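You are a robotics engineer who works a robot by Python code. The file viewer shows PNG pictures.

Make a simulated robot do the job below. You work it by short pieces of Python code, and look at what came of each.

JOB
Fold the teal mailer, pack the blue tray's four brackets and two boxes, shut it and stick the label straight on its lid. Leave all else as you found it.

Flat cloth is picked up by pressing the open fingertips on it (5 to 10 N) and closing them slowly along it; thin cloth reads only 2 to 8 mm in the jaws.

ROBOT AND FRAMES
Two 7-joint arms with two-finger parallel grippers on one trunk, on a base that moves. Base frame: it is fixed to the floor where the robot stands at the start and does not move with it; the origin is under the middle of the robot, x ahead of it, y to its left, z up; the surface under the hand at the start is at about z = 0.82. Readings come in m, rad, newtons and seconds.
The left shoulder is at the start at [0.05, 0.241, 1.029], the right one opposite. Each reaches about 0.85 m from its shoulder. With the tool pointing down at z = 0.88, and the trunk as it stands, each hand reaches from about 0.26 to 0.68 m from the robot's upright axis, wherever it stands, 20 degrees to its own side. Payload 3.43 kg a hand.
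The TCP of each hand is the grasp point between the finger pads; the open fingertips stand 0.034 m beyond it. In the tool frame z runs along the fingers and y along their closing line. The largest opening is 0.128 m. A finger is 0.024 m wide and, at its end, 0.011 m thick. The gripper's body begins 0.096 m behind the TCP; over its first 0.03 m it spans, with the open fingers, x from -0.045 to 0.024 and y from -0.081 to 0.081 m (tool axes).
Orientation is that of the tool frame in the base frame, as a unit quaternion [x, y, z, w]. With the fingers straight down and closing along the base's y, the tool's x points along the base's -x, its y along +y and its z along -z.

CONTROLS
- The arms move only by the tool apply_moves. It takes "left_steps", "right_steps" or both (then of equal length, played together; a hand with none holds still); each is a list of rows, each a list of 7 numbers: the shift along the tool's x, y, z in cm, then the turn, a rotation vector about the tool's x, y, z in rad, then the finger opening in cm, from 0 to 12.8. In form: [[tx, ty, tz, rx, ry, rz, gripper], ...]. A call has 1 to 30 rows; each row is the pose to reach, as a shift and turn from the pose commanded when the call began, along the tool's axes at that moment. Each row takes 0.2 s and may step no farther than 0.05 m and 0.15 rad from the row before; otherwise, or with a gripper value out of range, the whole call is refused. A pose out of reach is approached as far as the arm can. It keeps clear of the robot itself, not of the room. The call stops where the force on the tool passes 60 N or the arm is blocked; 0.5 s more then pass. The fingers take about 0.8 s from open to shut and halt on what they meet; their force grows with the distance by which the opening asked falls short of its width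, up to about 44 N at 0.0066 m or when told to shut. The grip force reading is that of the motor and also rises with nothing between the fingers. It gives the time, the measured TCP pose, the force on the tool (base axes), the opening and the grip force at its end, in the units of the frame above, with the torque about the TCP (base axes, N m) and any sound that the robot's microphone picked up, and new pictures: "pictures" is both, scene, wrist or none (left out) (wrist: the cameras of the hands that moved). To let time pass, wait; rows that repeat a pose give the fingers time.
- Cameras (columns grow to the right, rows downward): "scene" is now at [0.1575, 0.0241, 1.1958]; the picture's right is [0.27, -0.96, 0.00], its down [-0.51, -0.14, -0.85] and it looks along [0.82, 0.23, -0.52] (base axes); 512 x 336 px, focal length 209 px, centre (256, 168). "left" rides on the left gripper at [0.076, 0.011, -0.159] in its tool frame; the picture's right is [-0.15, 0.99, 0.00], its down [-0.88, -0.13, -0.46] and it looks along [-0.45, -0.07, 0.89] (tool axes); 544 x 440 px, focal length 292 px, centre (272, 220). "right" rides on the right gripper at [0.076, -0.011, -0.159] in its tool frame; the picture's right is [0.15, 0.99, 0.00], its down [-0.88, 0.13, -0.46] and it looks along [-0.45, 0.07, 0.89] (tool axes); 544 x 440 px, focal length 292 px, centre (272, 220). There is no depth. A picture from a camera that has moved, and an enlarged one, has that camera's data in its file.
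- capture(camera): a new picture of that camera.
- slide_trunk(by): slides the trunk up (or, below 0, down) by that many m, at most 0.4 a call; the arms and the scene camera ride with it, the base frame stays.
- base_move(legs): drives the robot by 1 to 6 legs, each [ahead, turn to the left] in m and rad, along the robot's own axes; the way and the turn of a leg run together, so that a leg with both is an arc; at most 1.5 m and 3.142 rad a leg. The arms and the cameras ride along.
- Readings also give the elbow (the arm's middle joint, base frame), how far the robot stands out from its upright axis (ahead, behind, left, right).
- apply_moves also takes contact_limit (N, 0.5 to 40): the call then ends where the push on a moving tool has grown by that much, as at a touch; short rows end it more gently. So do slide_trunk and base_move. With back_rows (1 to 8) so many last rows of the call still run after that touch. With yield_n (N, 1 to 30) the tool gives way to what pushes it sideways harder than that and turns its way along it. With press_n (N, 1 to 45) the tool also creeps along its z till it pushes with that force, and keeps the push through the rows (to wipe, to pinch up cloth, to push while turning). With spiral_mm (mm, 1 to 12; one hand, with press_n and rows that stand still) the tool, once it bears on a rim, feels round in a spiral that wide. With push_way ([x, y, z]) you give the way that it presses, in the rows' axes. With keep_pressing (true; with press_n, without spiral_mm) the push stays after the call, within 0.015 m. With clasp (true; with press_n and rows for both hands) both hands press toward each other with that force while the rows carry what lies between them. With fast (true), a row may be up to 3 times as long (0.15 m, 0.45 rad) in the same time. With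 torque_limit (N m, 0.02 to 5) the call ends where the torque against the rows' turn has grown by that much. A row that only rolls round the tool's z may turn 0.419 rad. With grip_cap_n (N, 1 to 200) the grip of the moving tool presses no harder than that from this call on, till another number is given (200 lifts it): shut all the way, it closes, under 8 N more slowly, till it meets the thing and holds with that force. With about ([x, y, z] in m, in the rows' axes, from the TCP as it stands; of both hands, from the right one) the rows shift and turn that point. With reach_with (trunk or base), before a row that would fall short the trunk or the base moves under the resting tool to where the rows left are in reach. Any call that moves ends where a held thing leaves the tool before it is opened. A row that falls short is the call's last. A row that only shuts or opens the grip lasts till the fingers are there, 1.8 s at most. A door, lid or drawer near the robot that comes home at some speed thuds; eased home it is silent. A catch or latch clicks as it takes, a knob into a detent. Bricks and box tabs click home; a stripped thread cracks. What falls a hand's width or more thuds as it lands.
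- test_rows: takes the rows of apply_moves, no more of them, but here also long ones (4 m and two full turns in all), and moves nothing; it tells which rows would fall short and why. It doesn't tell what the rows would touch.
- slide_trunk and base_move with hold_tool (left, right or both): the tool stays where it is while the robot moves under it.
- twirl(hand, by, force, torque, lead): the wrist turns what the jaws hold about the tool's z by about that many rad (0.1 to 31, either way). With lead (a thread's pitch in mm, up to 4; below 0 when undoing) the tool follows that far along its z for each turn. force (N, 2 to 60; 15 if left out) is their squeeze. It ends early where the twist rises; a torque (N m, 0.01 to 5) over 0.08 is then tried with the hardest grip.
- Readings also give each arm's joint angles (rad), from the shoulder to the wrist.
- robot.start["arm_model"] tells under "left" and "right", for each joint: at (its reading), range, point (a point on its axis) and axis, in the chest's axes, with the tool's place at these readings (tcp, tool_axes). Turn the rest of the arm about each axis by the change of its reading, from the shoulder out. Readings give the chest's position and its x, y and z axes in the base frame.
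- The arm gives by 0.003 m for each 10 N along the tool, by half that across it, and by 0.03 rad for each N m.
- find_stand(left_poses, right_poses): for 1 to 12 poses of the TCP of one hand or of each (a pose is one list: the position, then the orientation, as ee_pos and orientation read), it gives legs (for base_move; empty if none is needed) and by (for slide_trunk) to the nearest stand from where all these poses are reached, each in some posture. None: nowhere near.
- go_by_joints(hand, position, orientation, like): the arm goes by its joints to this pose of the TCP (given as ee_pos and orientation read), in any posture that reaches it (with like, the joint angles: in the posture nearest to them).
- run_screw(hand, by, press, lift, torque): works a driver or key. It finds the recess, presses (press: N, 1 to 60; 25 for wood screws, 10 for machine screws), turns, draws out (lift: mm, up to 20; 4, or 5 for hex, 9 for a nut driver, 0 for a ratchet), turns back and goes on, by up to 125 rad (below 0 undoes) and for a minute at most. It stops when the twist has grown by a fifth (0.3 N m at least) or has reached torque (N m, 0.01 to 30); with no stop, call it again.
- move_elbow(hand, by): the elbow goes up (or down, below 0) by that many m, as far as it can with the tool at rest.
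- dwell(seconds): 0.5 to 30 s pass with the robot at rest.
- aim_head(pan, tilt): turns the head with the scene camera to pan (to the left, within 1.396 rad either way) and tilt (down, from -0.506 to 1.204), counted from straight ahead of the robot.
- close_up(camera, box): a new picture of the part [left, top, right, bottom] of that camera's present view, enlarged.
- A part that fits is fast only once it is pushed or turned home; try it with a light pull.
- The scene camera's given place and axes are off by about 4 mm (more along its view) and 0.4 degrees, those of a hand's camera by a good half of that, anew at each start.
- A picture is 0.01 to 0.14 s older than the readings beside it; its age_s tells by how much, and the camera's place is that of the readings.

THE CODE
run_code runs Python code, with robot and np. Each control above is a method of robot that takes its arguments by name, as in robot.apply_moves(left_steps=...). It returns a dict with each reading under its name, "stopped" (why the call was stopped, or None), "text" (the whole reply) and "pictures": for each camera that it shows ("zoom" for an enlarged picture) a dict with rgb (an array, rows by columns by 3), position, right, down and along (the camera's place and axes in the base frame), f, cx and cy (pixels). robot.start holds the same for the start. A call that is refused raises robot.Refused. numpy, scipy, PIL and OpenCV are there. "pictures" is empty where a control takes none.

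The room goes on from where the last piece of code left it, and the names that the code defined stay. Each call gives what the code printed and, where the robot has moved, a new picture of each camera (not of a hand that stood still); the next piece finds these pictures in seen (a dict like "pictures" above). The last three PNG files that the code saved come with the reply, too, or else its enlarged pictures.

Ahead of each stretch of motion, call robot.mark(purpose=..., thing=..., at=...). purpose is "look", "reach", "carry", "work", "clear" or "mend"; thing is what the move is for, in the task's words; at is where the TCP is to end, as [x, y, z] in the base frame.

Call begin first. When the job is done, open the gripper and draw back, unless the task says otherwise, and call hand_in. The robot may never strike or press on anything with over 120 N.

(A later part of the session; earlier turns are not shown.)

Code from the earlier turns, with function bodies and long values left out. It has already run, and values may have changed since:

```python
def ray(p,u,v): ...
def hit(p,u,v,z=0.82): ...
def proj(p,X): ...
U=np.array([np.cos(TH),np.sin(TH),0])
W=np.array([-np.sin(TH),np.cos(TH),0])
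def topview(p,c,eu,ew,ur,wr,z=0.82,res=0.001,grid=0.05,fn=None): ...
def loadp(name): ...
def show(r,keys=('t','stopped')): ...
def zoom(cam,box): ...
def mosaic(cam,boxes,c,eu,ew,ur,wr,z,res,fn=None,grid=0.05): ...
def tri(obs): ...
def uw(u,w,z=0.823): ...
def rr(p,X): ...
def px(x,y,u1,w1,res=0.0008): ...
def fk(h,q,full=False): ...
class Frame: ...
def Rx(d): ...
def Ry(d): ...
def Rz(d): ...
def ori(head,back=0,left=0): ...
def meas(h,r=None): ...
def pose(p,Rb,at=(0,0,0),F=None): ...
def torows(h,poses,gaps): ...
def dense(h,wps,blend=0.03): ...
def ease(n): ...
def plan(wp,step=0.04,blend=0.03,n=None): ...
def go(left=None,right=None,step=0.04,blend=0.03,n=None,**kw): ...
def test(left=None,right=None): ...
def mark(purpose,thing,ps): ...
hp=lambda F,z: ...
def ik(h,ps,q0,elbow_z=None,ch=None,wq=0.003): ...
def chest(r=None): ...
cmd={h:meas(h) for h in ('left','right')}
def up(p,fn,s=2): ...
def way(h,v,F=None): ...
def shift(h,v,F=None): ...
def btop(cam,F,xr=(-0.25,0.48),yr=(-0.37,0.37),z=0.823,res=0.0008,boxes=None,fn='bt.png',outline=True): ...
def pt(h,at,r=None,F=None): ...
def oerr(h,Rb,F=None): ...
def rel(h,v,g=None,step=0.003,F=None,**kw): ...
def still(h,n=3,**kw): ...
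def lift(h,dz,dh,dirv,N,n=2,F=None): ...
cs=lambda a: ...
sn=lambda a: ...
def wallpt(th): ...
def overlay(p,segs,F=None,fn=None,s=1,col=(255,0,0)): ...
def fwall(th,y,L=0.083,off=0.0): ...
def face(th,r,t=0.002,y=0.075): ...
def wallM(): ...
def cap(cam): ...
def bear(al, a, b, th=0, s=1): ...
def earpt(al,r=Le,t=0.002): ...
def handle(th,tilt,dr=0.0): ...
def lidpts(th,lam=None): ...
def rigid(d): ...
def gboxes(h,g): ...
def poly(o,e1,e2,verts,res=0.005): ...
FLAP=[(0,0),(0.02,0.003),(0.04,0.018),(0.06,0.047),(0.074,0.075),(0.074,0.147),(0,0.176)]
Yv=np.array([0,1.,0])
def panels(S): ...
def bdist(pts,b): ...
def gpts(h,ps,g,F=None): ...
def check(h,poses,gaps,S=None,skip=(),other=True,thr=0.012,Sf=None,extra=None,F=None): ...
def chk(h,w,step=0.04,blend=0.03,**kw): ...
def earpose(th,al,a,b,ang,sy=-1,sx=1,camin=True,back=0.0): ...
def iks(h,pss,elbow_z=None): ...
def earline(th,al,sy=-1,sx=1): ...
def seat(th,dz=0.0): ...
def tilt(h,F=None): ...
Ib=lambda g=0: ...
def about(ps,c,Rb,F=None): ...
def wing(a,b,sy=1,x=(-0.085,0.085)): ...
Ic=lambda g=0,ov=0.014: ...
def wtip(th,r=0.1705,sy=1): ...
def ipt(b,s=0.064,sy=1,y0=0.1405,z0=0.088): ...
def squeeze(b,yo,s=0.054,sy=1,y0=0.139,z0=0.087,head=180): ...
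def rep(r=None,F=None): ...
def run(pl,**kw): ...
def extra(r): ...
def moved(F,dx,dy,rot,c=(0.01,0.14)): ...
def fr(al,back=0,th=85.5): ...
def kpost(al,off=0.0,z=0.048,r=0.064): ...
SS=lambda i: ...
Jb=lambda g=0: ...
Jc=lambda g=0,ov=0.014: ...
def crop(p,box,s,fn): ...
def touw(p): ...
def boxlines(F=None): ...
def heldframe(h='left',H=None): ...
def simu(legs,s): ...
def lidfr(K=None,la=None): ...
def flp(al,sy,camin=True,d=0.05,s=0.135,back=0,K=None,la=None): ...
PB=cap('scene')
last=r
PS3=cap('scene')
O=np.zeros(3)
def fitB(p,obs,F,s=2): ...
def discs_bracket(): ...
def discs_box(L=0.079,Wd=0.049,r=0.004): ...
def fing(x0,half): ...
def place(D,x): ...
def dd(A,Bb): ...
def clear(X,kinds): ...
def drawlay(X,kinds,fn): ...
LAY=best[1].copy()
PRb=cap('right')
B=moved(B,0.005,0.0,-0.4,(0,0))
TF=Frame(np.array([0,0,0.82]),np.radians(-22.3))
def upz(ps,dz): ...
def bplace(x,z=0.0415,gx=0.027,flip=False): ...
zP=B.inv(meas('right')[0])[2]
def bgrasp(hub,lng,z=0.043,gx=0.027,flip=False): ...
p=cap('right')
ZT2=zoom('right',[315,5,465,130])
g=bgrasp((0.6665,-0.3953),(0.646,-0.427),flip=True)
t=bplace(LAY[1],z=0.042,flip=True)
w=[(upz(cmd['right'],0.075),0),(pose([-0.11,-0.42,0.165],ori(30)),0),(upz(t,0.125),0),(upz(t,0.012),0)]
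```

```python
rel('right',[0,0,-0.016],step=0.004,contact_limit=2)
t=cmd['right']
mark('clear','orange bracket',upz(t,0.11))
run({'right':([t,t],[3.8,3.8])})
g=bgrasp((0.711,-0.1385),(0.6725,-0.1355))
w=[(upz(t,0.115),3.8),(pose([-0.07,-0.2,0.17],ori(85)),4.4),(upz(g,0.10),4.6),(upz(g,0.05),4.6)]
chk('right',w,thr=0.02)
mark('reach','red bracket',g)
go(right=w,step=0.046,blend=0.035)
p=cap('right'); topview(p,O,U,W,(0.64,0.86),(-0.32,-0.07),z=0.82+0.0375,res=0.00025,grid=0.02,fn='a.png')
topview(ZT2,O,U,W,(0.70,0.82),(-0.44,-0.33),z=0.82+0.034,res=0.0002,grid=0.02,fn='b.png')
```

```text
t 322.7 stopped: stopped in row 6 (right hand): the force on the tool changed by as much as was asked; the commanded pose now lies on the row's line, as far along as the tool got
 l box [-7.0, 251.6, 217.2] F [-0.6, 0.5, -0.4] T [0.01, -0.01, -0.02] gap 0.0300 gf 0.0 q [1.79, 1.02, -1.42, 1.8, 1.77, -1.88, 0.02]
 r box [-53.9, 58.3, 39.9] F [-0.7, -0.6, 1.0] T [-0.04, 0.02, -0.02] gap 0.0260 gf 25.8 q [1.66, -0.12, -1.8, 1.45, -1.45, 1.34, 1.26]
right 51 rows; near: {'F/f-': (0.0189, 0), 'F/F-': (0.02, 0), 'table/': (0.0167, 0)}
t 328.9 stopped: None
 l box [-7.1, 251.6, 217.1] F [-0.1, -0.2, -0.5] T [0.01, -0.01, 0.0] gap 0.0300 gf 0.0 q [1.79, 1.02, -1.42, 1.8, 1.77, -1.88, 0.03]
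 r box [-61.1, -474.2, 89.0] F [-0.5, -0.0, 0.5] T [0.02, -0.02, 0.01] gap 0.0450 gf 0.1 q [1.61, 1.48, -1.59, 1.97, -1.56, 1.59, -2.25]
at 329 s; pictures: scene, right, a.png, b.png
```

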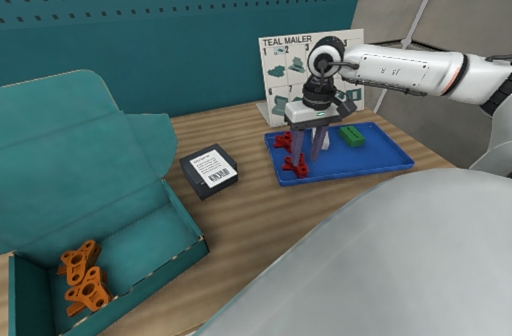

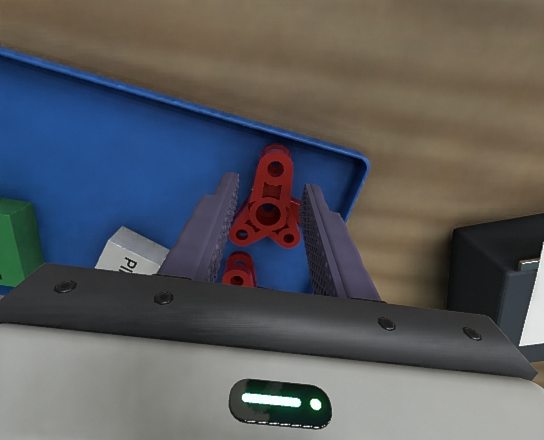

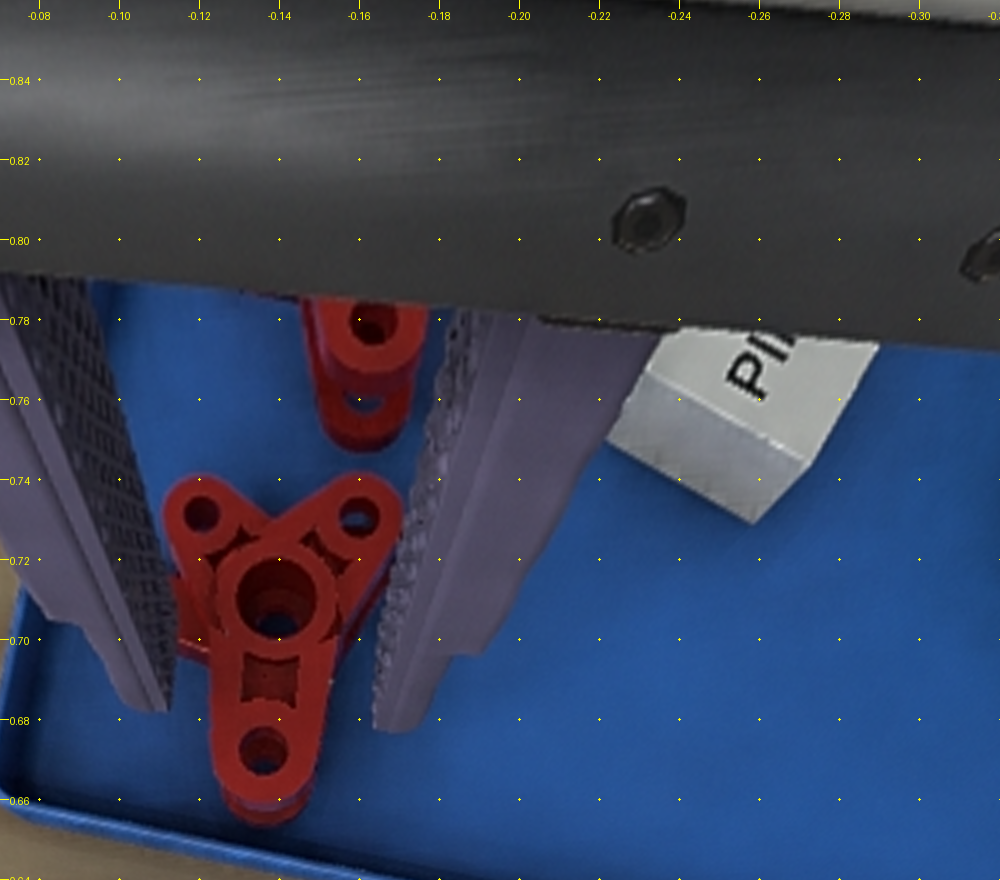

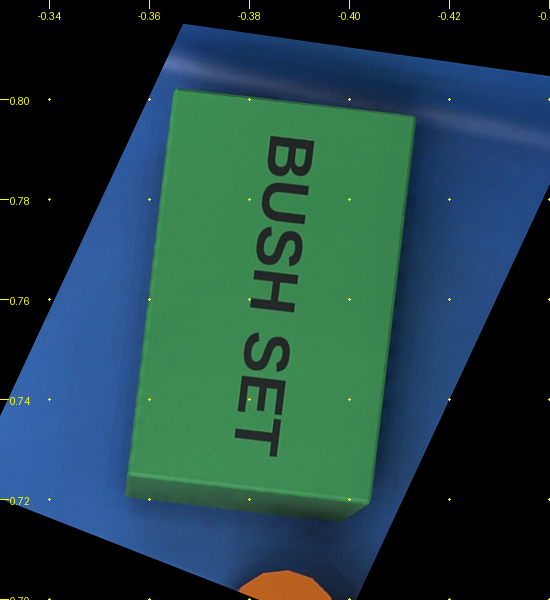

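```python
def pick(g,gopen,cap_,rng_):
    go(right=[(g,gopen)],step=0.03)
    run({'right':([g],[0])},grip_cap_n=cap_); rep()
    assert rng_[0]<last['right_finger_gap']<rng_[1]
    return touw(meas('right')[0])[2]
g=bgrasp((0.7105,-0.139),(0.672,-0.1358))
zg=pick(g,4.4,25,(0.022,0.032))
t=bplace(LAY[2],z=zg)
w=[(upz(cmd['right'],0.08),0),(pose([-0.04,-0.30,0.165],ori(160)),0),(upz(t,0.125),0),(upz(t,0.008),0)]
chk('right',w,thr=0.02)
mark('carry','red bracket',t)
r=go(right=w,step=0.046,blend=0.035)
assert r['stopped'] is None and np.linalg.norm(r['right_force'])<3
rel('right',[0,0,-0.012],step=0.004,contact_limit=2)
overlay(cap('right'),boxlines(),fn='b.png',s=1)
assert B.inv(meas('right')[0])[2]<zg+0.002
t=cmd['right']
mark('clear','red bracket',upz(t,0.11))
run({'right':([t,t],[3.8,3.8])})
g=bgrasp((0.8183,-0.1605),(0.7795,-0.1635))
w=[(upz(t,0.115),3.8),(pose([-0.01,-0.28,0.165],ori(165)),4.4),(upz(g,0.10),4.6),(upz(g,0.05),4.6)]
chk('right',w,thr=0.025)
mark('reach','red bracket',g)
go(right=w,step=0.046,blend=0.035)
p=cap('right'); topview(p,O,U,W,(0.72,0.88),(-0.33,-0.09),z=0.82+0.0375,res=0.00025,grid=0.02,fn='a.png')
```

```text
t 329.9 stopped: None
 l box [-6.9, 251.5, 217.2] F [-0.9, -0.4, -0.2] T [0.01, -0.02, 0.01] gap 0.0300 gf 0.1 q [1.79, 1.02, -1.42, 1.8, 1.77, -1.88, 0.02]
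 r box [-61.4, -476.6, 41.7] F [0.2, -1.4, 0.3] T [-0.01, -0.02, 0.0] gap 0.0443 gf 0.1 q [1.51, 1.48, -1.64, 1.96, -1.63, 1.45, -2.26]
t 331.6 stopped: None
 l box [-7.0, 251.6, 217.3] F [0.6, 0.5, 0.2] T [0.0, -0.04, 0.01] gap 0.0300 gf 0.0 q [1.79, 1.02, -1.42, 1.8, 1.77, -1.88, 0.02]
 r box [-61.6, -476.5, 41.8] F [-0.3, 0.4, 0.1] T [-0.03, -0.02, 0.01] gap 0.0261 gf 25.9 q [1.51, 1.48, -1.64, 1.96, -1.63, 1.45, -2.25]
right 36 rows; near: {'table/': (0.0158, 35), 'lid/body': (0.0141, 35)}
t 335.3 stopped: None
 l box [-7.0, 251.5, 217.3] F [0.3, 0.1, -0.2] T [0.01, 0.0, -0.04] gap 0.0300 gf 0.0 q [1.79, 1.02, -1.42, 1.8, 1.77, -1.88, 0.02]
 r box [23.8, -9.8, 49.0] F [0.4, -0.3, -1.1] T [0.0, 0.0, -0.02] gap 0.0261 gf 26.1 q [1.55, 0.07, -1.65, 1.36, -1.57, 1.48, -1.53]
t 336.8 stopped: stopped in row 5 (right hand): the force on the tool changed by as much as was asked; the commanded pose now lies on the row's line, as far along as the tool got
 l box [-7.0, 251.6, 217.2] F [0.1, -0.1, 0.0] T [0.04, 0.0, 0.0] gap 0.0300 gf 0.2 q [1.79, 1.02, -1.42, 1.8, 1.77, -1.88, 0.02]
 r box [23.6, -10.1, 40.8] F [-0.5, 0.4, -0.7] T [-0.01, 0.01, -0.02] gap 0.0261 gf 26.0 q [1.53, 0.07, -1.66, 1.36, -1.58, 1.47, -1.53]
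right 37 rows; near: {'lid/body': (0.0129, 0), 'lid/wrist': (0.022, 0), 'table/': (0.0174, 0), 'tuck/body': (0.0228, 4)}
t 341.7 stopped: None
 l box [-7.0, 251.6, 217.2] F [0.2, -0.8, -0.3] T [0.0, -0.02, -0.03] gap 0.0300 gf 0.1 q [1.79, 1.02, -1.42, 1.8, 1.77, -1.88, 0.02]
 r box [33.8, -532.8, 91.8] F [0.8, 0.2, -0.2] T [0.02, -0.02, 0.0] gap 0.0459 gf 0.0 q [1.58, 1.25, -1.54, 1.46, -1.57, 1.6, -2.69]
at 342 s; pictures: scene, right, b.png, a.png
```

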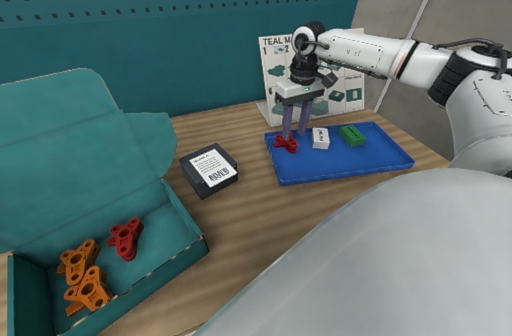

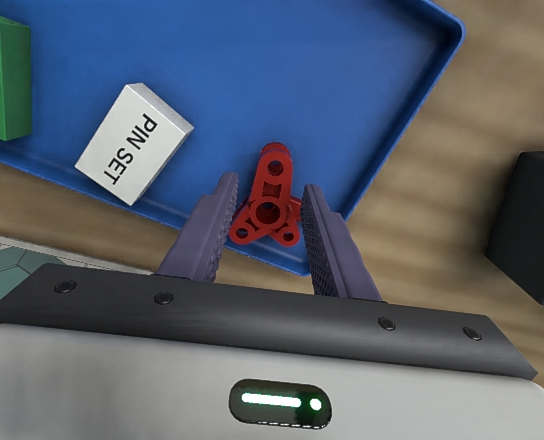

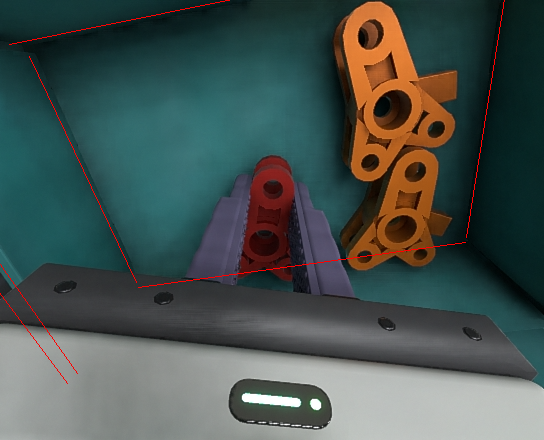

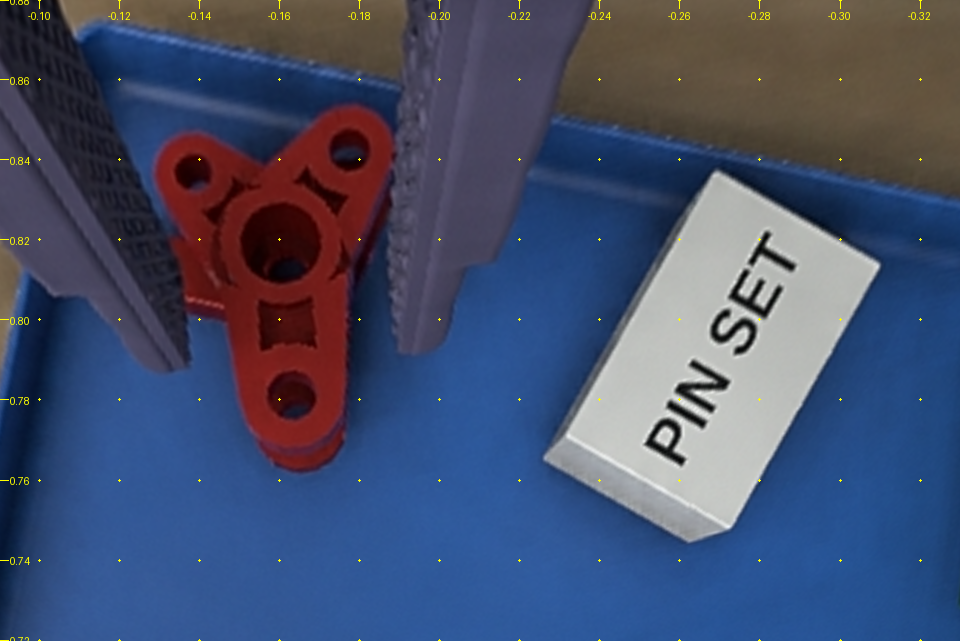

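```python
g=bgrasp((0.8195,-0.1603),(0.781,-0.163))
zg=pick(g,4.4,25,(0.022,0.032))
t=bplace(LAY[3]+np.array([0,-0.001,0]),z=zg)
w=[(upz(cmd['right'],0.08),0),(pose([-0.03,-0.30,0.165],ori(180)),0),(upz(t,0.125),0),(upz(t,0.008),0)]
chk('right',w,thr=0.02)
mark('carry','red bracket',t)
r=go(right=w,step=0.046,blend=0.035)
assert r['stopped'] is None and np.linalg.norm(r['right_force'])<3
rel('right',[0,0,-0.012],step=0.004,contact_limit=2)
overlay(cap('right'),boxlines(),fn='b.png',s=1)
assert B.inv(meas('right')[0])[2]<zg+0.002
t=cmd['right']
mark('clear','red bracket',upz(t,0.11))
run({'right':([t,t],[3.7,3.7])})
def xgrasp(c,ang,z=0.043,gx=0.010): return pose([c[0]+gx*cs(ang),c[1]+gx*sn(ang),z],ori(ang),F=TF)
g=xgrasp((0.794,-0.2725),150.7)
w=[(upz(t,0.115),3.7),(pose([-0.03,-0.30,0.165],ori(165)),5.5),(upz(g,0.10),6.8),(upz(g,0.05),6.8)]
chk('right',w,thr=0.025)
mark('reach','white box',g)
go(right=w,step=0.046,blend=0.035)
p=cap('right'); topview(p,O,U,W,(0.72,0.87),(-0.35,-0.2),z=0.82+0.034,res=0.0002,grid=0.02,fn='a.png')
```

```text
t 342.7 stopped: None
 l box [-7.0, 251.6, 217.2] F [-0.5, -0.2, -0.3] T [0.04, 0.02, 0.0] gap 0.0300 gf 0.0 q [1.79, 1.02, -1.42, 1.8, 1.77, -1.88, 0.03]
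 r box [36.6, -533.9, 44.2] F [-0.9, 0.1, -0.2] T [-0.02, -0.01, 0.0] gap 0.0441 gf 0.2 q [1.48, 1.23, -1.58, 1.43, -1.58, 1.47, -2.69]
t 344.0 stopped: None
 l box [-7.0, 251.6, 217.3] F [-1.0, -0.3, -0.9] T [0.02, -0.02, 0.02] gap 0.0300 gf 0.0 q [1.79, 1.02, -1.42, 1.8, 1.77, -1.88, 0.02]
 r box [36.7, -533.6, 44.3] F [0.4, -0.4, -0.2] T [0.01, 0.0, -0.01] gap 0.0262 gf 21.5 q [1.48, 1.23, -1.58, 1.43, -1.58, 1.47, -2.69]
right 38 rows; near: {'table/': (0.0183, 37)}
t 347.9 stopped: None
 l box [-7.0, 251.6, 217.3] F [-1.0, 0.4, 0.4] T [-0.02, 0.01, 0.01] gap 0.0300 gf 0.1 q [1.79, 1.02, -1.42, 1.8, 1.77, -1.88, 0.02]
 r box [-55.3, -30.3, 50.2] F [-0.1, 0.2, 0.2] T [-0.03, 0.04, -0.01] gap 0.0262 gf 26.7 q [1.55, 0.19, -1.64, 1.75, -1.61, 1.49, -1.87]
t 349.5 stopped: stopped in row 5 (right hand): the force on the tool changed by as much as was asked; the commanded pose now lies on the row's line, as far along as the tool got
 l box [-7.0, 251.6, 217.2] F [-0.8, -0.2, 0.6] T [-0.01, 0.02, -0.03] gap 0.0300 gf 0.1 q [1.79, 1.02, -1.42, 1.8, 1.77, -1.88, 0.02]
 r box [-53.8, -30.1, 43.0] F [-0.1, 0.1, 0.9] T [-0.02, 0.05, 0.04] gap 0.0262 gf 25.9 q [1.53, 0.19, -1.66, 1.74, -1.62, 1.48, -1.87]
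right 40 rows; near: {'F/f+': (0.0191, 0), 'F/F+': (0.0206, 0), 'table/': (0.0199, 0)}
t 354.9 stopped: None
 l box [-7.0, 251.6, 217.2] F [-0.5, -0.0, 1.5] T [-0.02, -0.01, -0.01] gap 0.0300 gf 0.0 q [1.78, 1.02, -1.41, 1.8, 1.76, -1.88, 0.03]
 r box [-5.1, -630.8, 94.5] F [0.2, 0.4, 0.6] T [-0.02, -0.01, -0.01] gap 0.0679 gf 0.0 q [1.56, 1.38, -1.53, 1.32, -1.58, 1.6, -2.37]
at 355 s; pictures: scene, right, b.png, a.png
```

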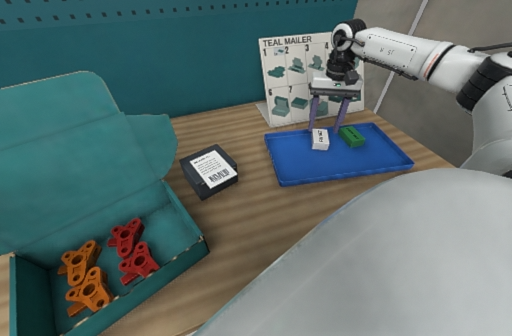

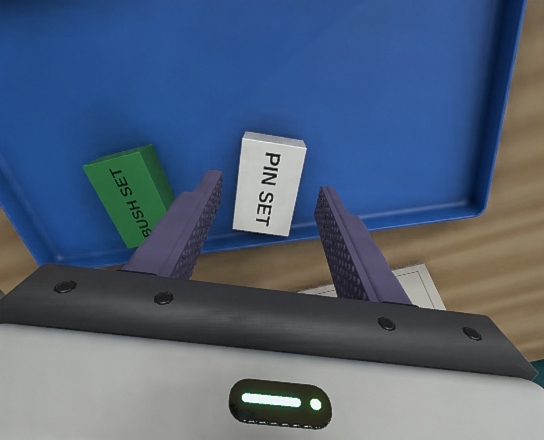

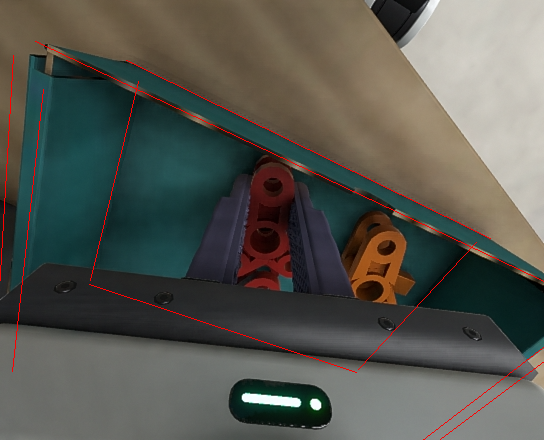

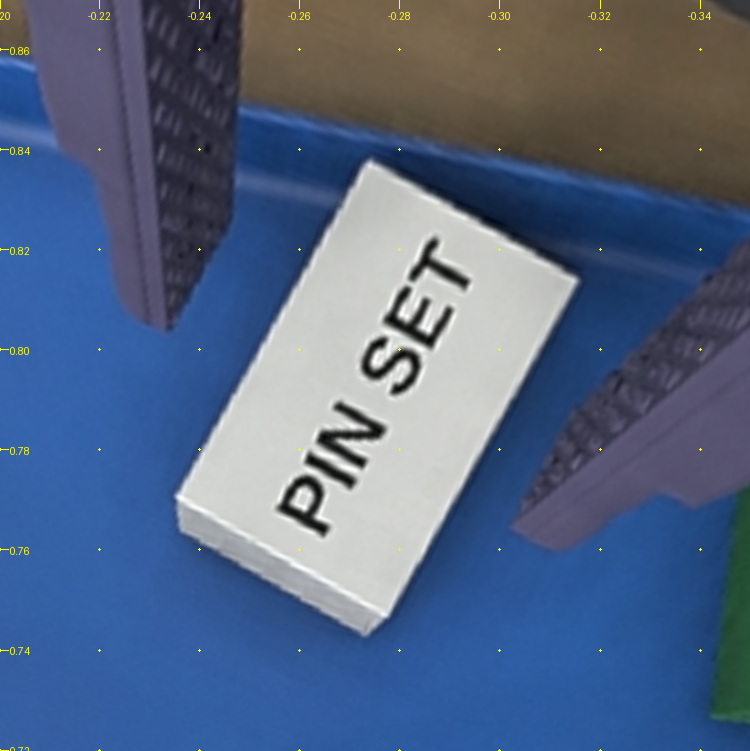

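```python
g=xgrasp((0.7926,-0.2755),150.4)
zg=pick(g,6.6,15,(0.043,0.052))
t=pose([0.047-0.010,-0.087,zg],ori(180))
w=[(upz(cmd['right'],0.08),0),(pose([-0.02,-0.33,0.165],ori(160)),0),(upz(t,0.125),0),(upz(t,0.008),0)]
check('right',*plan({'right':[(a,4.8) for a,b in w]},0.02)['right'],thr=0.02)
mark('carry','white box',t)
r=go(right=w,step=0.046,blend=0.03)
assert r['stopped'] is None and np.linalg.norm(r['right_force'])<3
rel('right',[0,0,-0.012],step=0.004,contact_limit=2)
overlay(cap('right'),boxlines(),fn='b.png',s=1)
assert B.inv(meas('right')[0])[2]<zg+0.002
t=cmd['right']
mark('clear','white box',upz(t,0.11))
run({'right':([t,t],[5.6,5.6])})
g=xgrasp((0.7612,-0.3845),173.3,gx=-0.006)
w=[(upz(t,0.115),5.6),(pose([-0.02,-0.36,0.165],ori(168)),6.5),(upz(g,0.10),6.8),(upz(g,0.05),6.8)]
chk('right',w,thr=0.02); iks('right',[x[0] for x in w]+[g])
```

```text
t 355.8 stopped: None
 l box [-7.0, 251.5, 217.3] F [0.4, 0.6, 0.1] T [-0.02, 0.01, 0.02] gap 0.0300 gf 0.0 q [1.78, 1.02, -1.41, 1.8, 1.76, -1.88, 0.03]
 r box [-4.8, -631.4, 43.1] F [0.4, -0.3, -0.2] T [-0.0, 0.02, 0.02] gap 0.0661 gf 0.1 q [1.46, 1.38, -1.56, 1.31, -1.57, 1.46, -2.37]
t 357.4 stopped: None
 l box [-7.0, 251.5, 217.3] F [0.3, 0.0, 0.1] T [-0.01, -0.03, 0.02] gap 0.0300 gf 0.1 q [1.78, 1.02, -1.41, 1.8, 1.76, -1.88, 0.03]
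 r box [-4.7, -631.4, 43.4] F [-0.4, 0.1, -0.1] T [-0.01, -0.03, 0.0] gap 0.0500 gf 12.9 q [1.46, 1.38, -1.56, 1.31, -1.57, 1.46, -2.37]
right 39 rows; near: {'table/': (0.0174, 38), 'eKR/f-': (0.0185, 38), 'iR/f-': (0.0165, 38), 'eKR/F-': (0.0125, 38), 'oR/F-': (0.0165, 38), 'iR/F-': (0.0105, 38)}
t 361.4 stopped: None
 l box [-6.9, 251.5, 217.3] F [0.5, -0.2, 0.2] T [-0.0, 0.01, 0.0] gap 0.0300 gf 0.1 q [1.78, 1.02, -1.41, 1.8, 1.76, -1.88, 0.03]
 r box [37.6, -88.3, 51.0] F [-0.4, 0.9, -1.3] T [-0.03, -0.02, 0.02] gap 0.0500 gf 12.8 q [1.52, 0.3, -1.61, 1.52, -1.62, 1.52, -1.91]
t 362.9 stopped: stopped in row 5 (right hand): the force on the tool changed by as much as was asked; the commanded pose now lies on the row's line, as far along as the tool got
 l box [-7.0, 251.6, 217.2] F [-0.3, -0.1, -0.6] T [-0.0, 0.03, -0.01] gap 0.0300 gf 0.1 q [1.78, 1.02, -1.41, 1.8, 1.76, -1.88, 0.03]
 r box [36.7, -87.9, 42.8] F [0.3, -0.3, 0.0] T [-0.01, -0.01, -0.01] gap 0.0500 gf 13.0 q [1.51, 0.3, -1.61, 1.52, -1.63, 1.51, -1.91]
right 43 rows; near: {'eKR/f-': (0.0134, 0), 'eKR/F-': (0.0076, 1), 'oR/f-': (0.0174, 0), 'oR/F-': (0.0116, 1), 'iR/f-': (0.0114, 0), 'iR/F-': (0.0056, 1), 'table/': (0.0195, 0)}
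   [ 1.69  0.29 -1.49  1.5  -1.47  1.69 -1.91] 0.0 0.0 [ 0.35 -0.31  0.04]
   [ 1.7   1.13 -1.46  1.93 -1.44  1.77 -2.1 ] 0.0 0.0 [ 0.2  -0.51  0.02]
   [ 2.44  1.48 -2.34  1.2  -1.58  1.66 -2.95] 0.0201 0.076 [ 0.09 -0.55  0.02]
   [ 2.2   1.5  -2.23  1.21 -1.57  1.54 -2.95] 0.0182 0.073 [ 0.09 -0.55  0.01]
   [ 1.69  1.5  -1.83  1.2  -1.56  1.42 -2.95] 0.0174 0.073 [ 0.09 -0.55 -0.  ]
at 364 s; pictures: scene, right, b.png
```

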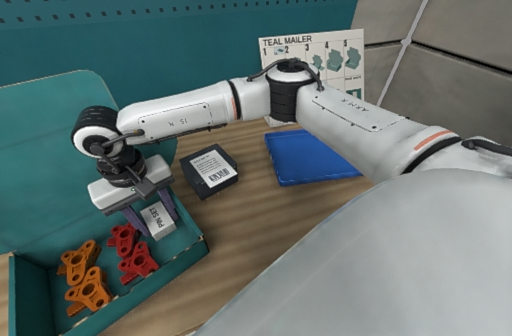

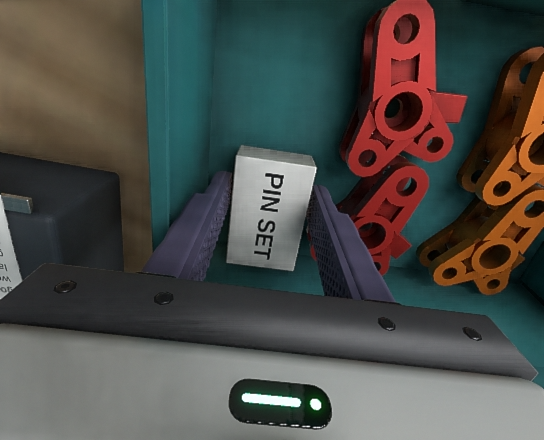

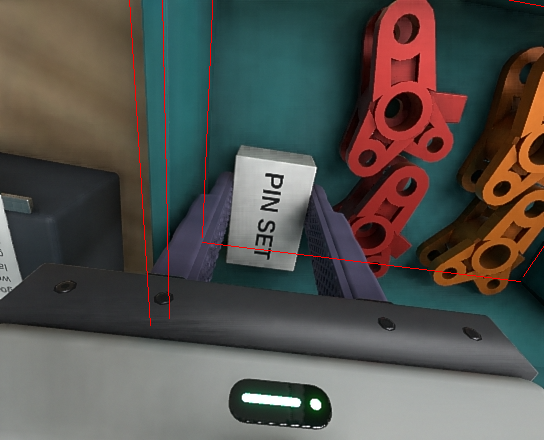

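```python
c1=hit(PS3,270.5,127,0.82); c2=hit(PS3,364,110.5,0.82); e=(c2-c1)/np.linalg.norm(c2-c1)
d=ray(PS3,259,39); tt=((c1-PS3['position'])@e)/(d@e); c3=PS3['position']+tt*d
print(touw(c1),touw(c2),touw(c3))
CARD=np.array([c1+a*(c2-c1)+b*(c3-c1) for a in np.linspace(0,1,40) for b in np.linspace(0,1,25)])
CARDB=np.array([B.inv(x) for x in CARD])
g=xgrasp((0.7612,-0.3845),-6.7,gx=0.004)
w=[(upz(t,0.115),5.6),(pose([-0.06,-0.36,0.165],ori(100)),6.5),(pose([-0.085,-0.66,0.16],ori(-10)),6.8),(upz(g,0.05),6.8)]
chk('right',w+[(g,6.8)],thr=0.05,extra={'card':CARDB},skip=('eKR','oR','iR','eFR','F','K')); iks('right',[x[0] for x in w]+[g])
```

```text
[ 0.95067624 -0.16356139  0.        ] [ 9.13239059e-01 -5.86717777e-01 -1.11022302e-16] [ 1.10913094 -0.17758008  0.26135812]
right 71 rows; near: {'lid/body': (0.023, 0), 'lid/wrist': (0.0231, 0), 'fR/body': (0.0232, 0), 'fR/wrist': (0.0231, 0), 'tuck/wrist': (0.0282, 3), 'table/': (0.009, 70), 'tuck/body': (0.0316, 9), 'lid/f+': (0.05, 3)}
   [ 1.69  0.29 -1.49  1.5  -1.47  1.69 -1.91] 0.0 0.0 [ 0.35 -0.31  0.04]
   [ 1.74  1.22 -1.48  2.09 -1.39  1.76 -0.85] 0.0 0.0 [ 0.17 -0.53  0.02]
   [ 1.74  1.6  -1.48  1.47 -1.6   1.82  0.05] 0.0 0.0 [ 0.06 -0.55  0.  ]
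   [ 1.6   1.46 -1.57  1.05 -1.58  1.6   0.02] 0.0 0.0 [ 0.1  -0.55  0.  ]
   [ 1.5   1.45 -1.63  1.04 -1.51  1.45  0.02] 0.0 0.0 [ 0.11 -0.55 -0.01]
at 364 s; pictures: none, as the robot has not moved
```

```python
mark('reach','green box',g)
go(right=w,step=0.048,blend=0.035)
p=cap('right'); topview(p,O,U,W,(0.70,0.83),(-0.45,-0.32),z=0.82+0.034,res=0.0002,grid=0.02,fn='a.png')
ZW=zoom('scene',[100,170,215,275]); up(ZW,'b.png',2)
```

```text
t 370.8 stopped: None
 l box [-7.0, 251.6, 217.3] F [0.4, -0.8, -0.7] T [0.02, 0.01, -0.01] gap 0.0300 gf 0.1 q [1.78, 1.02, -1.41, 1.8, 1.77, -1.88, 0.03]
 r box [-57.5, -736.2, 91.1] F [-0.4, 0.3, 0.0] T [0.0, 0.0, 0.01] gap 0.0726 gf 0.0 q [1.64, 1.45, -1.63, 1.03, -1.57, 1.59, 0.01]
at 371 s; pictures: scene, right, a.png, b.png
```

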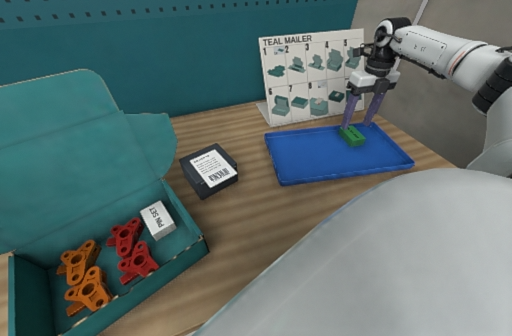

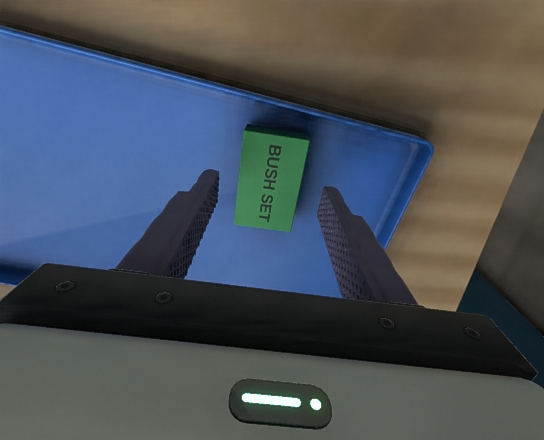

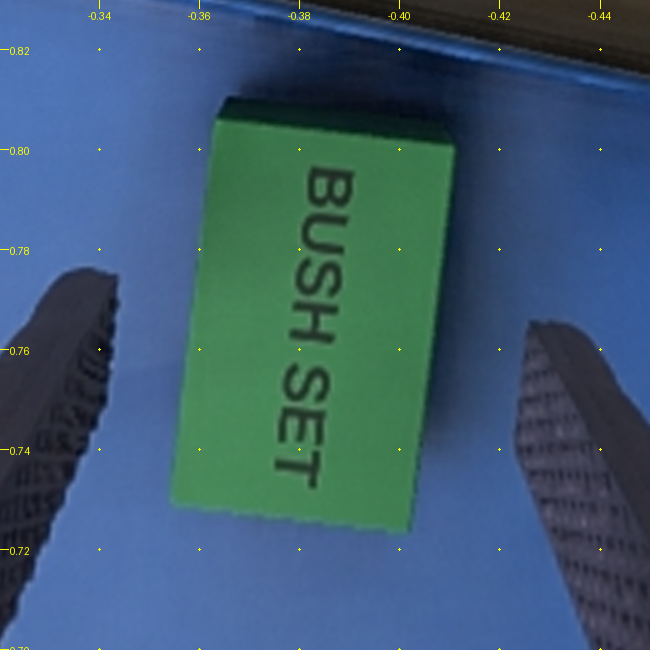

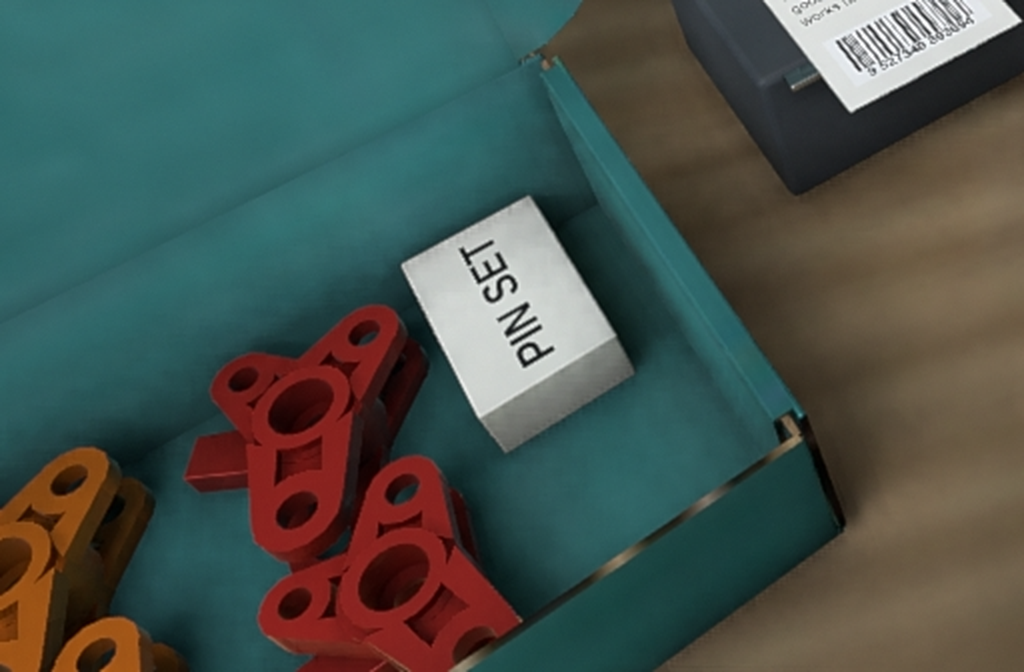

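```python
g=xgrasp((0.763,-0.3835),-6.6,gx=0.004)
zg=pick(g,6.6,15,(0.043,0.053))
t=pose([-0.036+0.004,-0.088,zg],ori(0))
w=[(upz(cmd['right'],0.08),0),(pose([-0.07,-0.40,0.165],ori(-10)),0),(upz(t,0.125),0),(upz(t,0.045),0)]
check('right',*plan({'right':[(a,5.0) for a,b in w+[(t,0)]]},0.02)['right'],thr=0.03)
mark('carry','green box',t)
r=go(right=w,step=0.046,blend=0.03)
p=cap('right'); topview(p,B.o,B.R[:,0],B.R[:,1],(-0.10,0.11),(-0.15,0.03),z=0.82+0.033,res=0.00025,grid=0.02,fn='a.png')
```

```text
t 371.6 stopped: None
 l box [-7.0, 251.5, 217.3] F [-0.2, -0.8, 0.1] T [-0.02, 0.02, -0.02] gap 0.0300 gf 0.1 q [1.78, 1.02, -1.41, 1.8, 1.77, -1.88, 0.03]
 r box [-56.6, -735.1, 40.3] F [0.6, -0.1, 0.8] T [-0.01, -0.01, 0.03] gap 0.0667 gf 0.0 q [1.52, 1.44, -1.67, 1.02, -1.5, 1.45, 0.01]
t 373.3 stopped: None
 l box [-7.0, 251.6, 217.3] F [1.6, 0.1, -0.6] T [0.0, -0.02, 0.02] gap 0.0300 gf 0.1 q [1.78, 1.02, -1.41, 1.8, 1.77, -1.88, 0.03]
 r box [-56.7, -735.1, 40.4] F [0.1, 0.7, 1.1] T [-0.01, -0.02, 0.03] gap 0.0496 gf 12.3 q [1.52, 1.44, -1.67, 1.02, -1.5, 1.45, 0.01]
right 45 rows; near: {'table/': (0.0064, 44), 'eFR/f+': (0.0165, 44), 'oR/f+': (0.0205, 44), 'iR/f+': (0.0145, 44), 'eFR/F+': (0.0105, 44), 'oR/F+': (0.0145, 44), 'iR/F+': (0.0085, 44), 'lid/cam': (0.0298, 44)}
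t 377.7 stopped: None
 l box [-6.9, 251.5, 217.3] F [-0.2, -0.3, 0.6] T [0.0, 0.0, -0.05] gap 0.0300 gf 0.0 q [1.78, 1.02, -1.41, 1.8, 1.77, -1.88, 0.03]
 r box [-31.0, -84.9, 84.9] F [0.1, -0.8, -3.0] T [-0.03, 0.01, -0.01] gap 0.0499 gf 12.6 q [1.62, 0.35, -1.62, 1.8, -1.53, 1.53, 1.45]
at 378 s; pictures: scene, right, a.png
```

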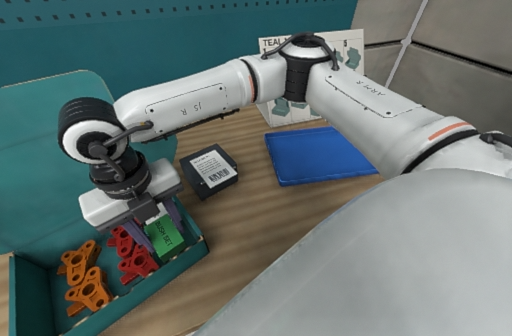

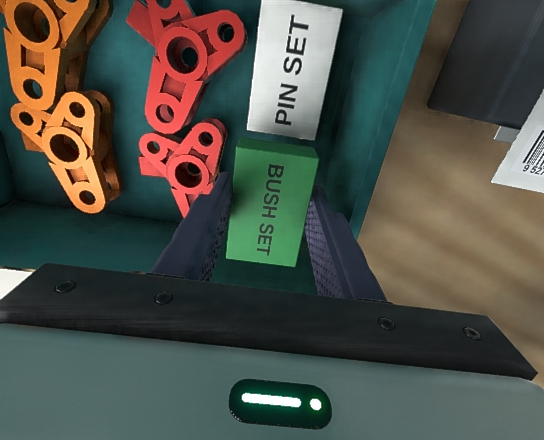

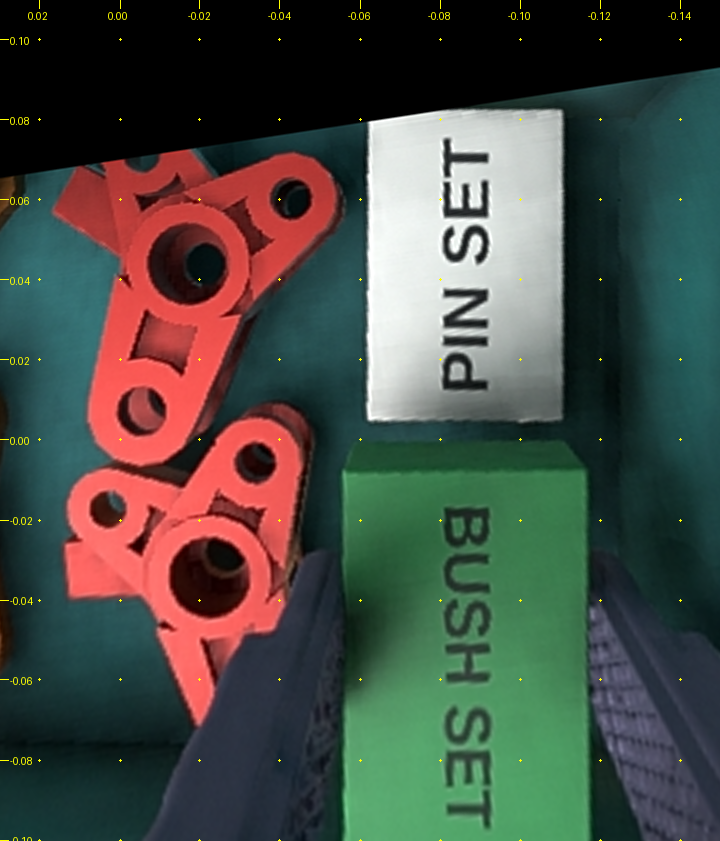

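```python
t=pose([-0.034,-0.0875,zg+0.008],ori(0))
go(right=[(t,0)],step=0.02)
rel('right',[0,0,-0.012],step=0.004,contact_limit=2)
print(zg)
assert B.inv(meas('right')[0])[2]<zg+0.002
t=cmd['right']
mark('clear','green box',upz(t,0.11))
run({'right':([t,t],[5.7,5.7])}); rep()
```

```text
t 378.4 stopped: None
 l box [-6.9, 251.6, 217.2] F [0.0, -0.4, -0.2] T [-0.01, -0.03, 0.01] gap 0.0300 gf 0.1 q [1.78, 1.02, -1.41, 1.8, 1.77, -1.88, 0.03]
 r box [-33.0, -85.5, 47.5] F [-0.2, -0.6, -1.2] T [-0.01, -0.01, 0.03] gap 0.0499 gf 12.4 q [1.56, 0.35, -1.67, 1.8, -1.61, 1.47, 1.46]
t 379.9 stopped: stopped in row 5 (right hand): the force on the tool changed by as much as was asked; the commanded pose now lies on the row's line, as far along as the tool got
 l box [-7.0, 251.6, 217.2] F [0.3, -1.2, 0.0] T [0.03, -0.02, -0.01] gap 0.0300 gf 0.2 q [1.78, 1.02, -1.41, 1.8, 1.77, -1.88, 0.03]
 r box [-33.6, -85.9, 40.7] F [-0.7, 0.3, 0.2] T [0.02, 0.02, 0.0] gap 0.0499 gf 12.3 q [1.54, 0.35, -1.68, 1.8, -1.62, 1.46, 1.45]
0.0404000000000001
t 380.6 stopped: None
 l box [-7.0, 251.6, 217.3] F [-0.4, -0.2, -0.2] T [-0.02, 0.02, 0.03] gap 0.0300 gf 0.0 q [1.78, 1.02, -1.41, 1.8, 1.77, -1.88, 0.03]
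 r box [-33.6, -86.0, 40.6] F [0.5, 0.3, 0.0] T [-0.01, 0.02, -0.01] gap 0.0566 gf 0.1 q [1.54, 0.35, -1.68, 1.8, -1.62, 1.46, 1.45]
at 381 s; pictures: scene, right
```

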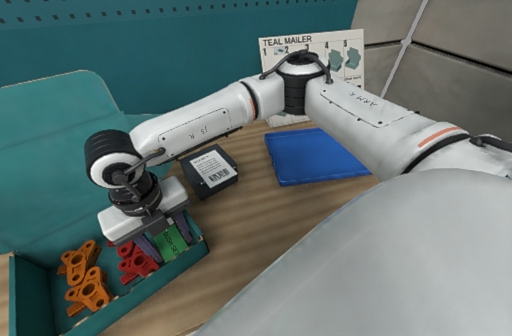

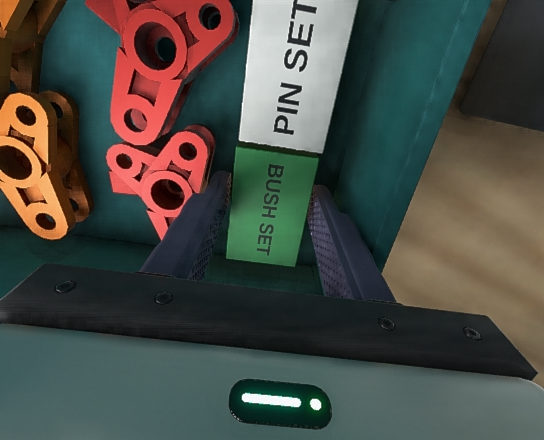

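```python
def lidlines(K,la,fL=0,fR=0,tk=0):
    o,eb,n=lidfr(K,la); out=[[o+y*Yv+s*eb for y,s in ((0.131,0),(0.131,0.178),(-0.131,0.178),(-0.131,0),(0.131,0))]]
    for sy,al in ((1,fL),(-1,fR)):
        ea=sy*Yv*cs(al)+n*sn(al); out.append([o+sy*0.131*Yv+d*ea+s*eb for d,s in FLAP])
    et=eb*cs(tk)+n*sn(tk); c=o+0.178*eb
    out.append([c+y*Yv+d*et for y,d in ((0.128,0),(0.128,0.06),(0.11,0.079),(-0.11,0.079),(-0.128,0.06),(-0.128,0))])
    return out
im=overlay(PB,lidlines(87,87),s=3); im.crop((400,0,1150,720)).save('a.png')
im=overlay(PS3,lidlines(87,87),s=4); im.crop((0,240,900,1100)).save('b.png')
im=overlay(PRb,lidlines(87,87),s=2); im.save('c.png')
```

```text
at 381 s; pictures: a.png, b.png, c.png
```

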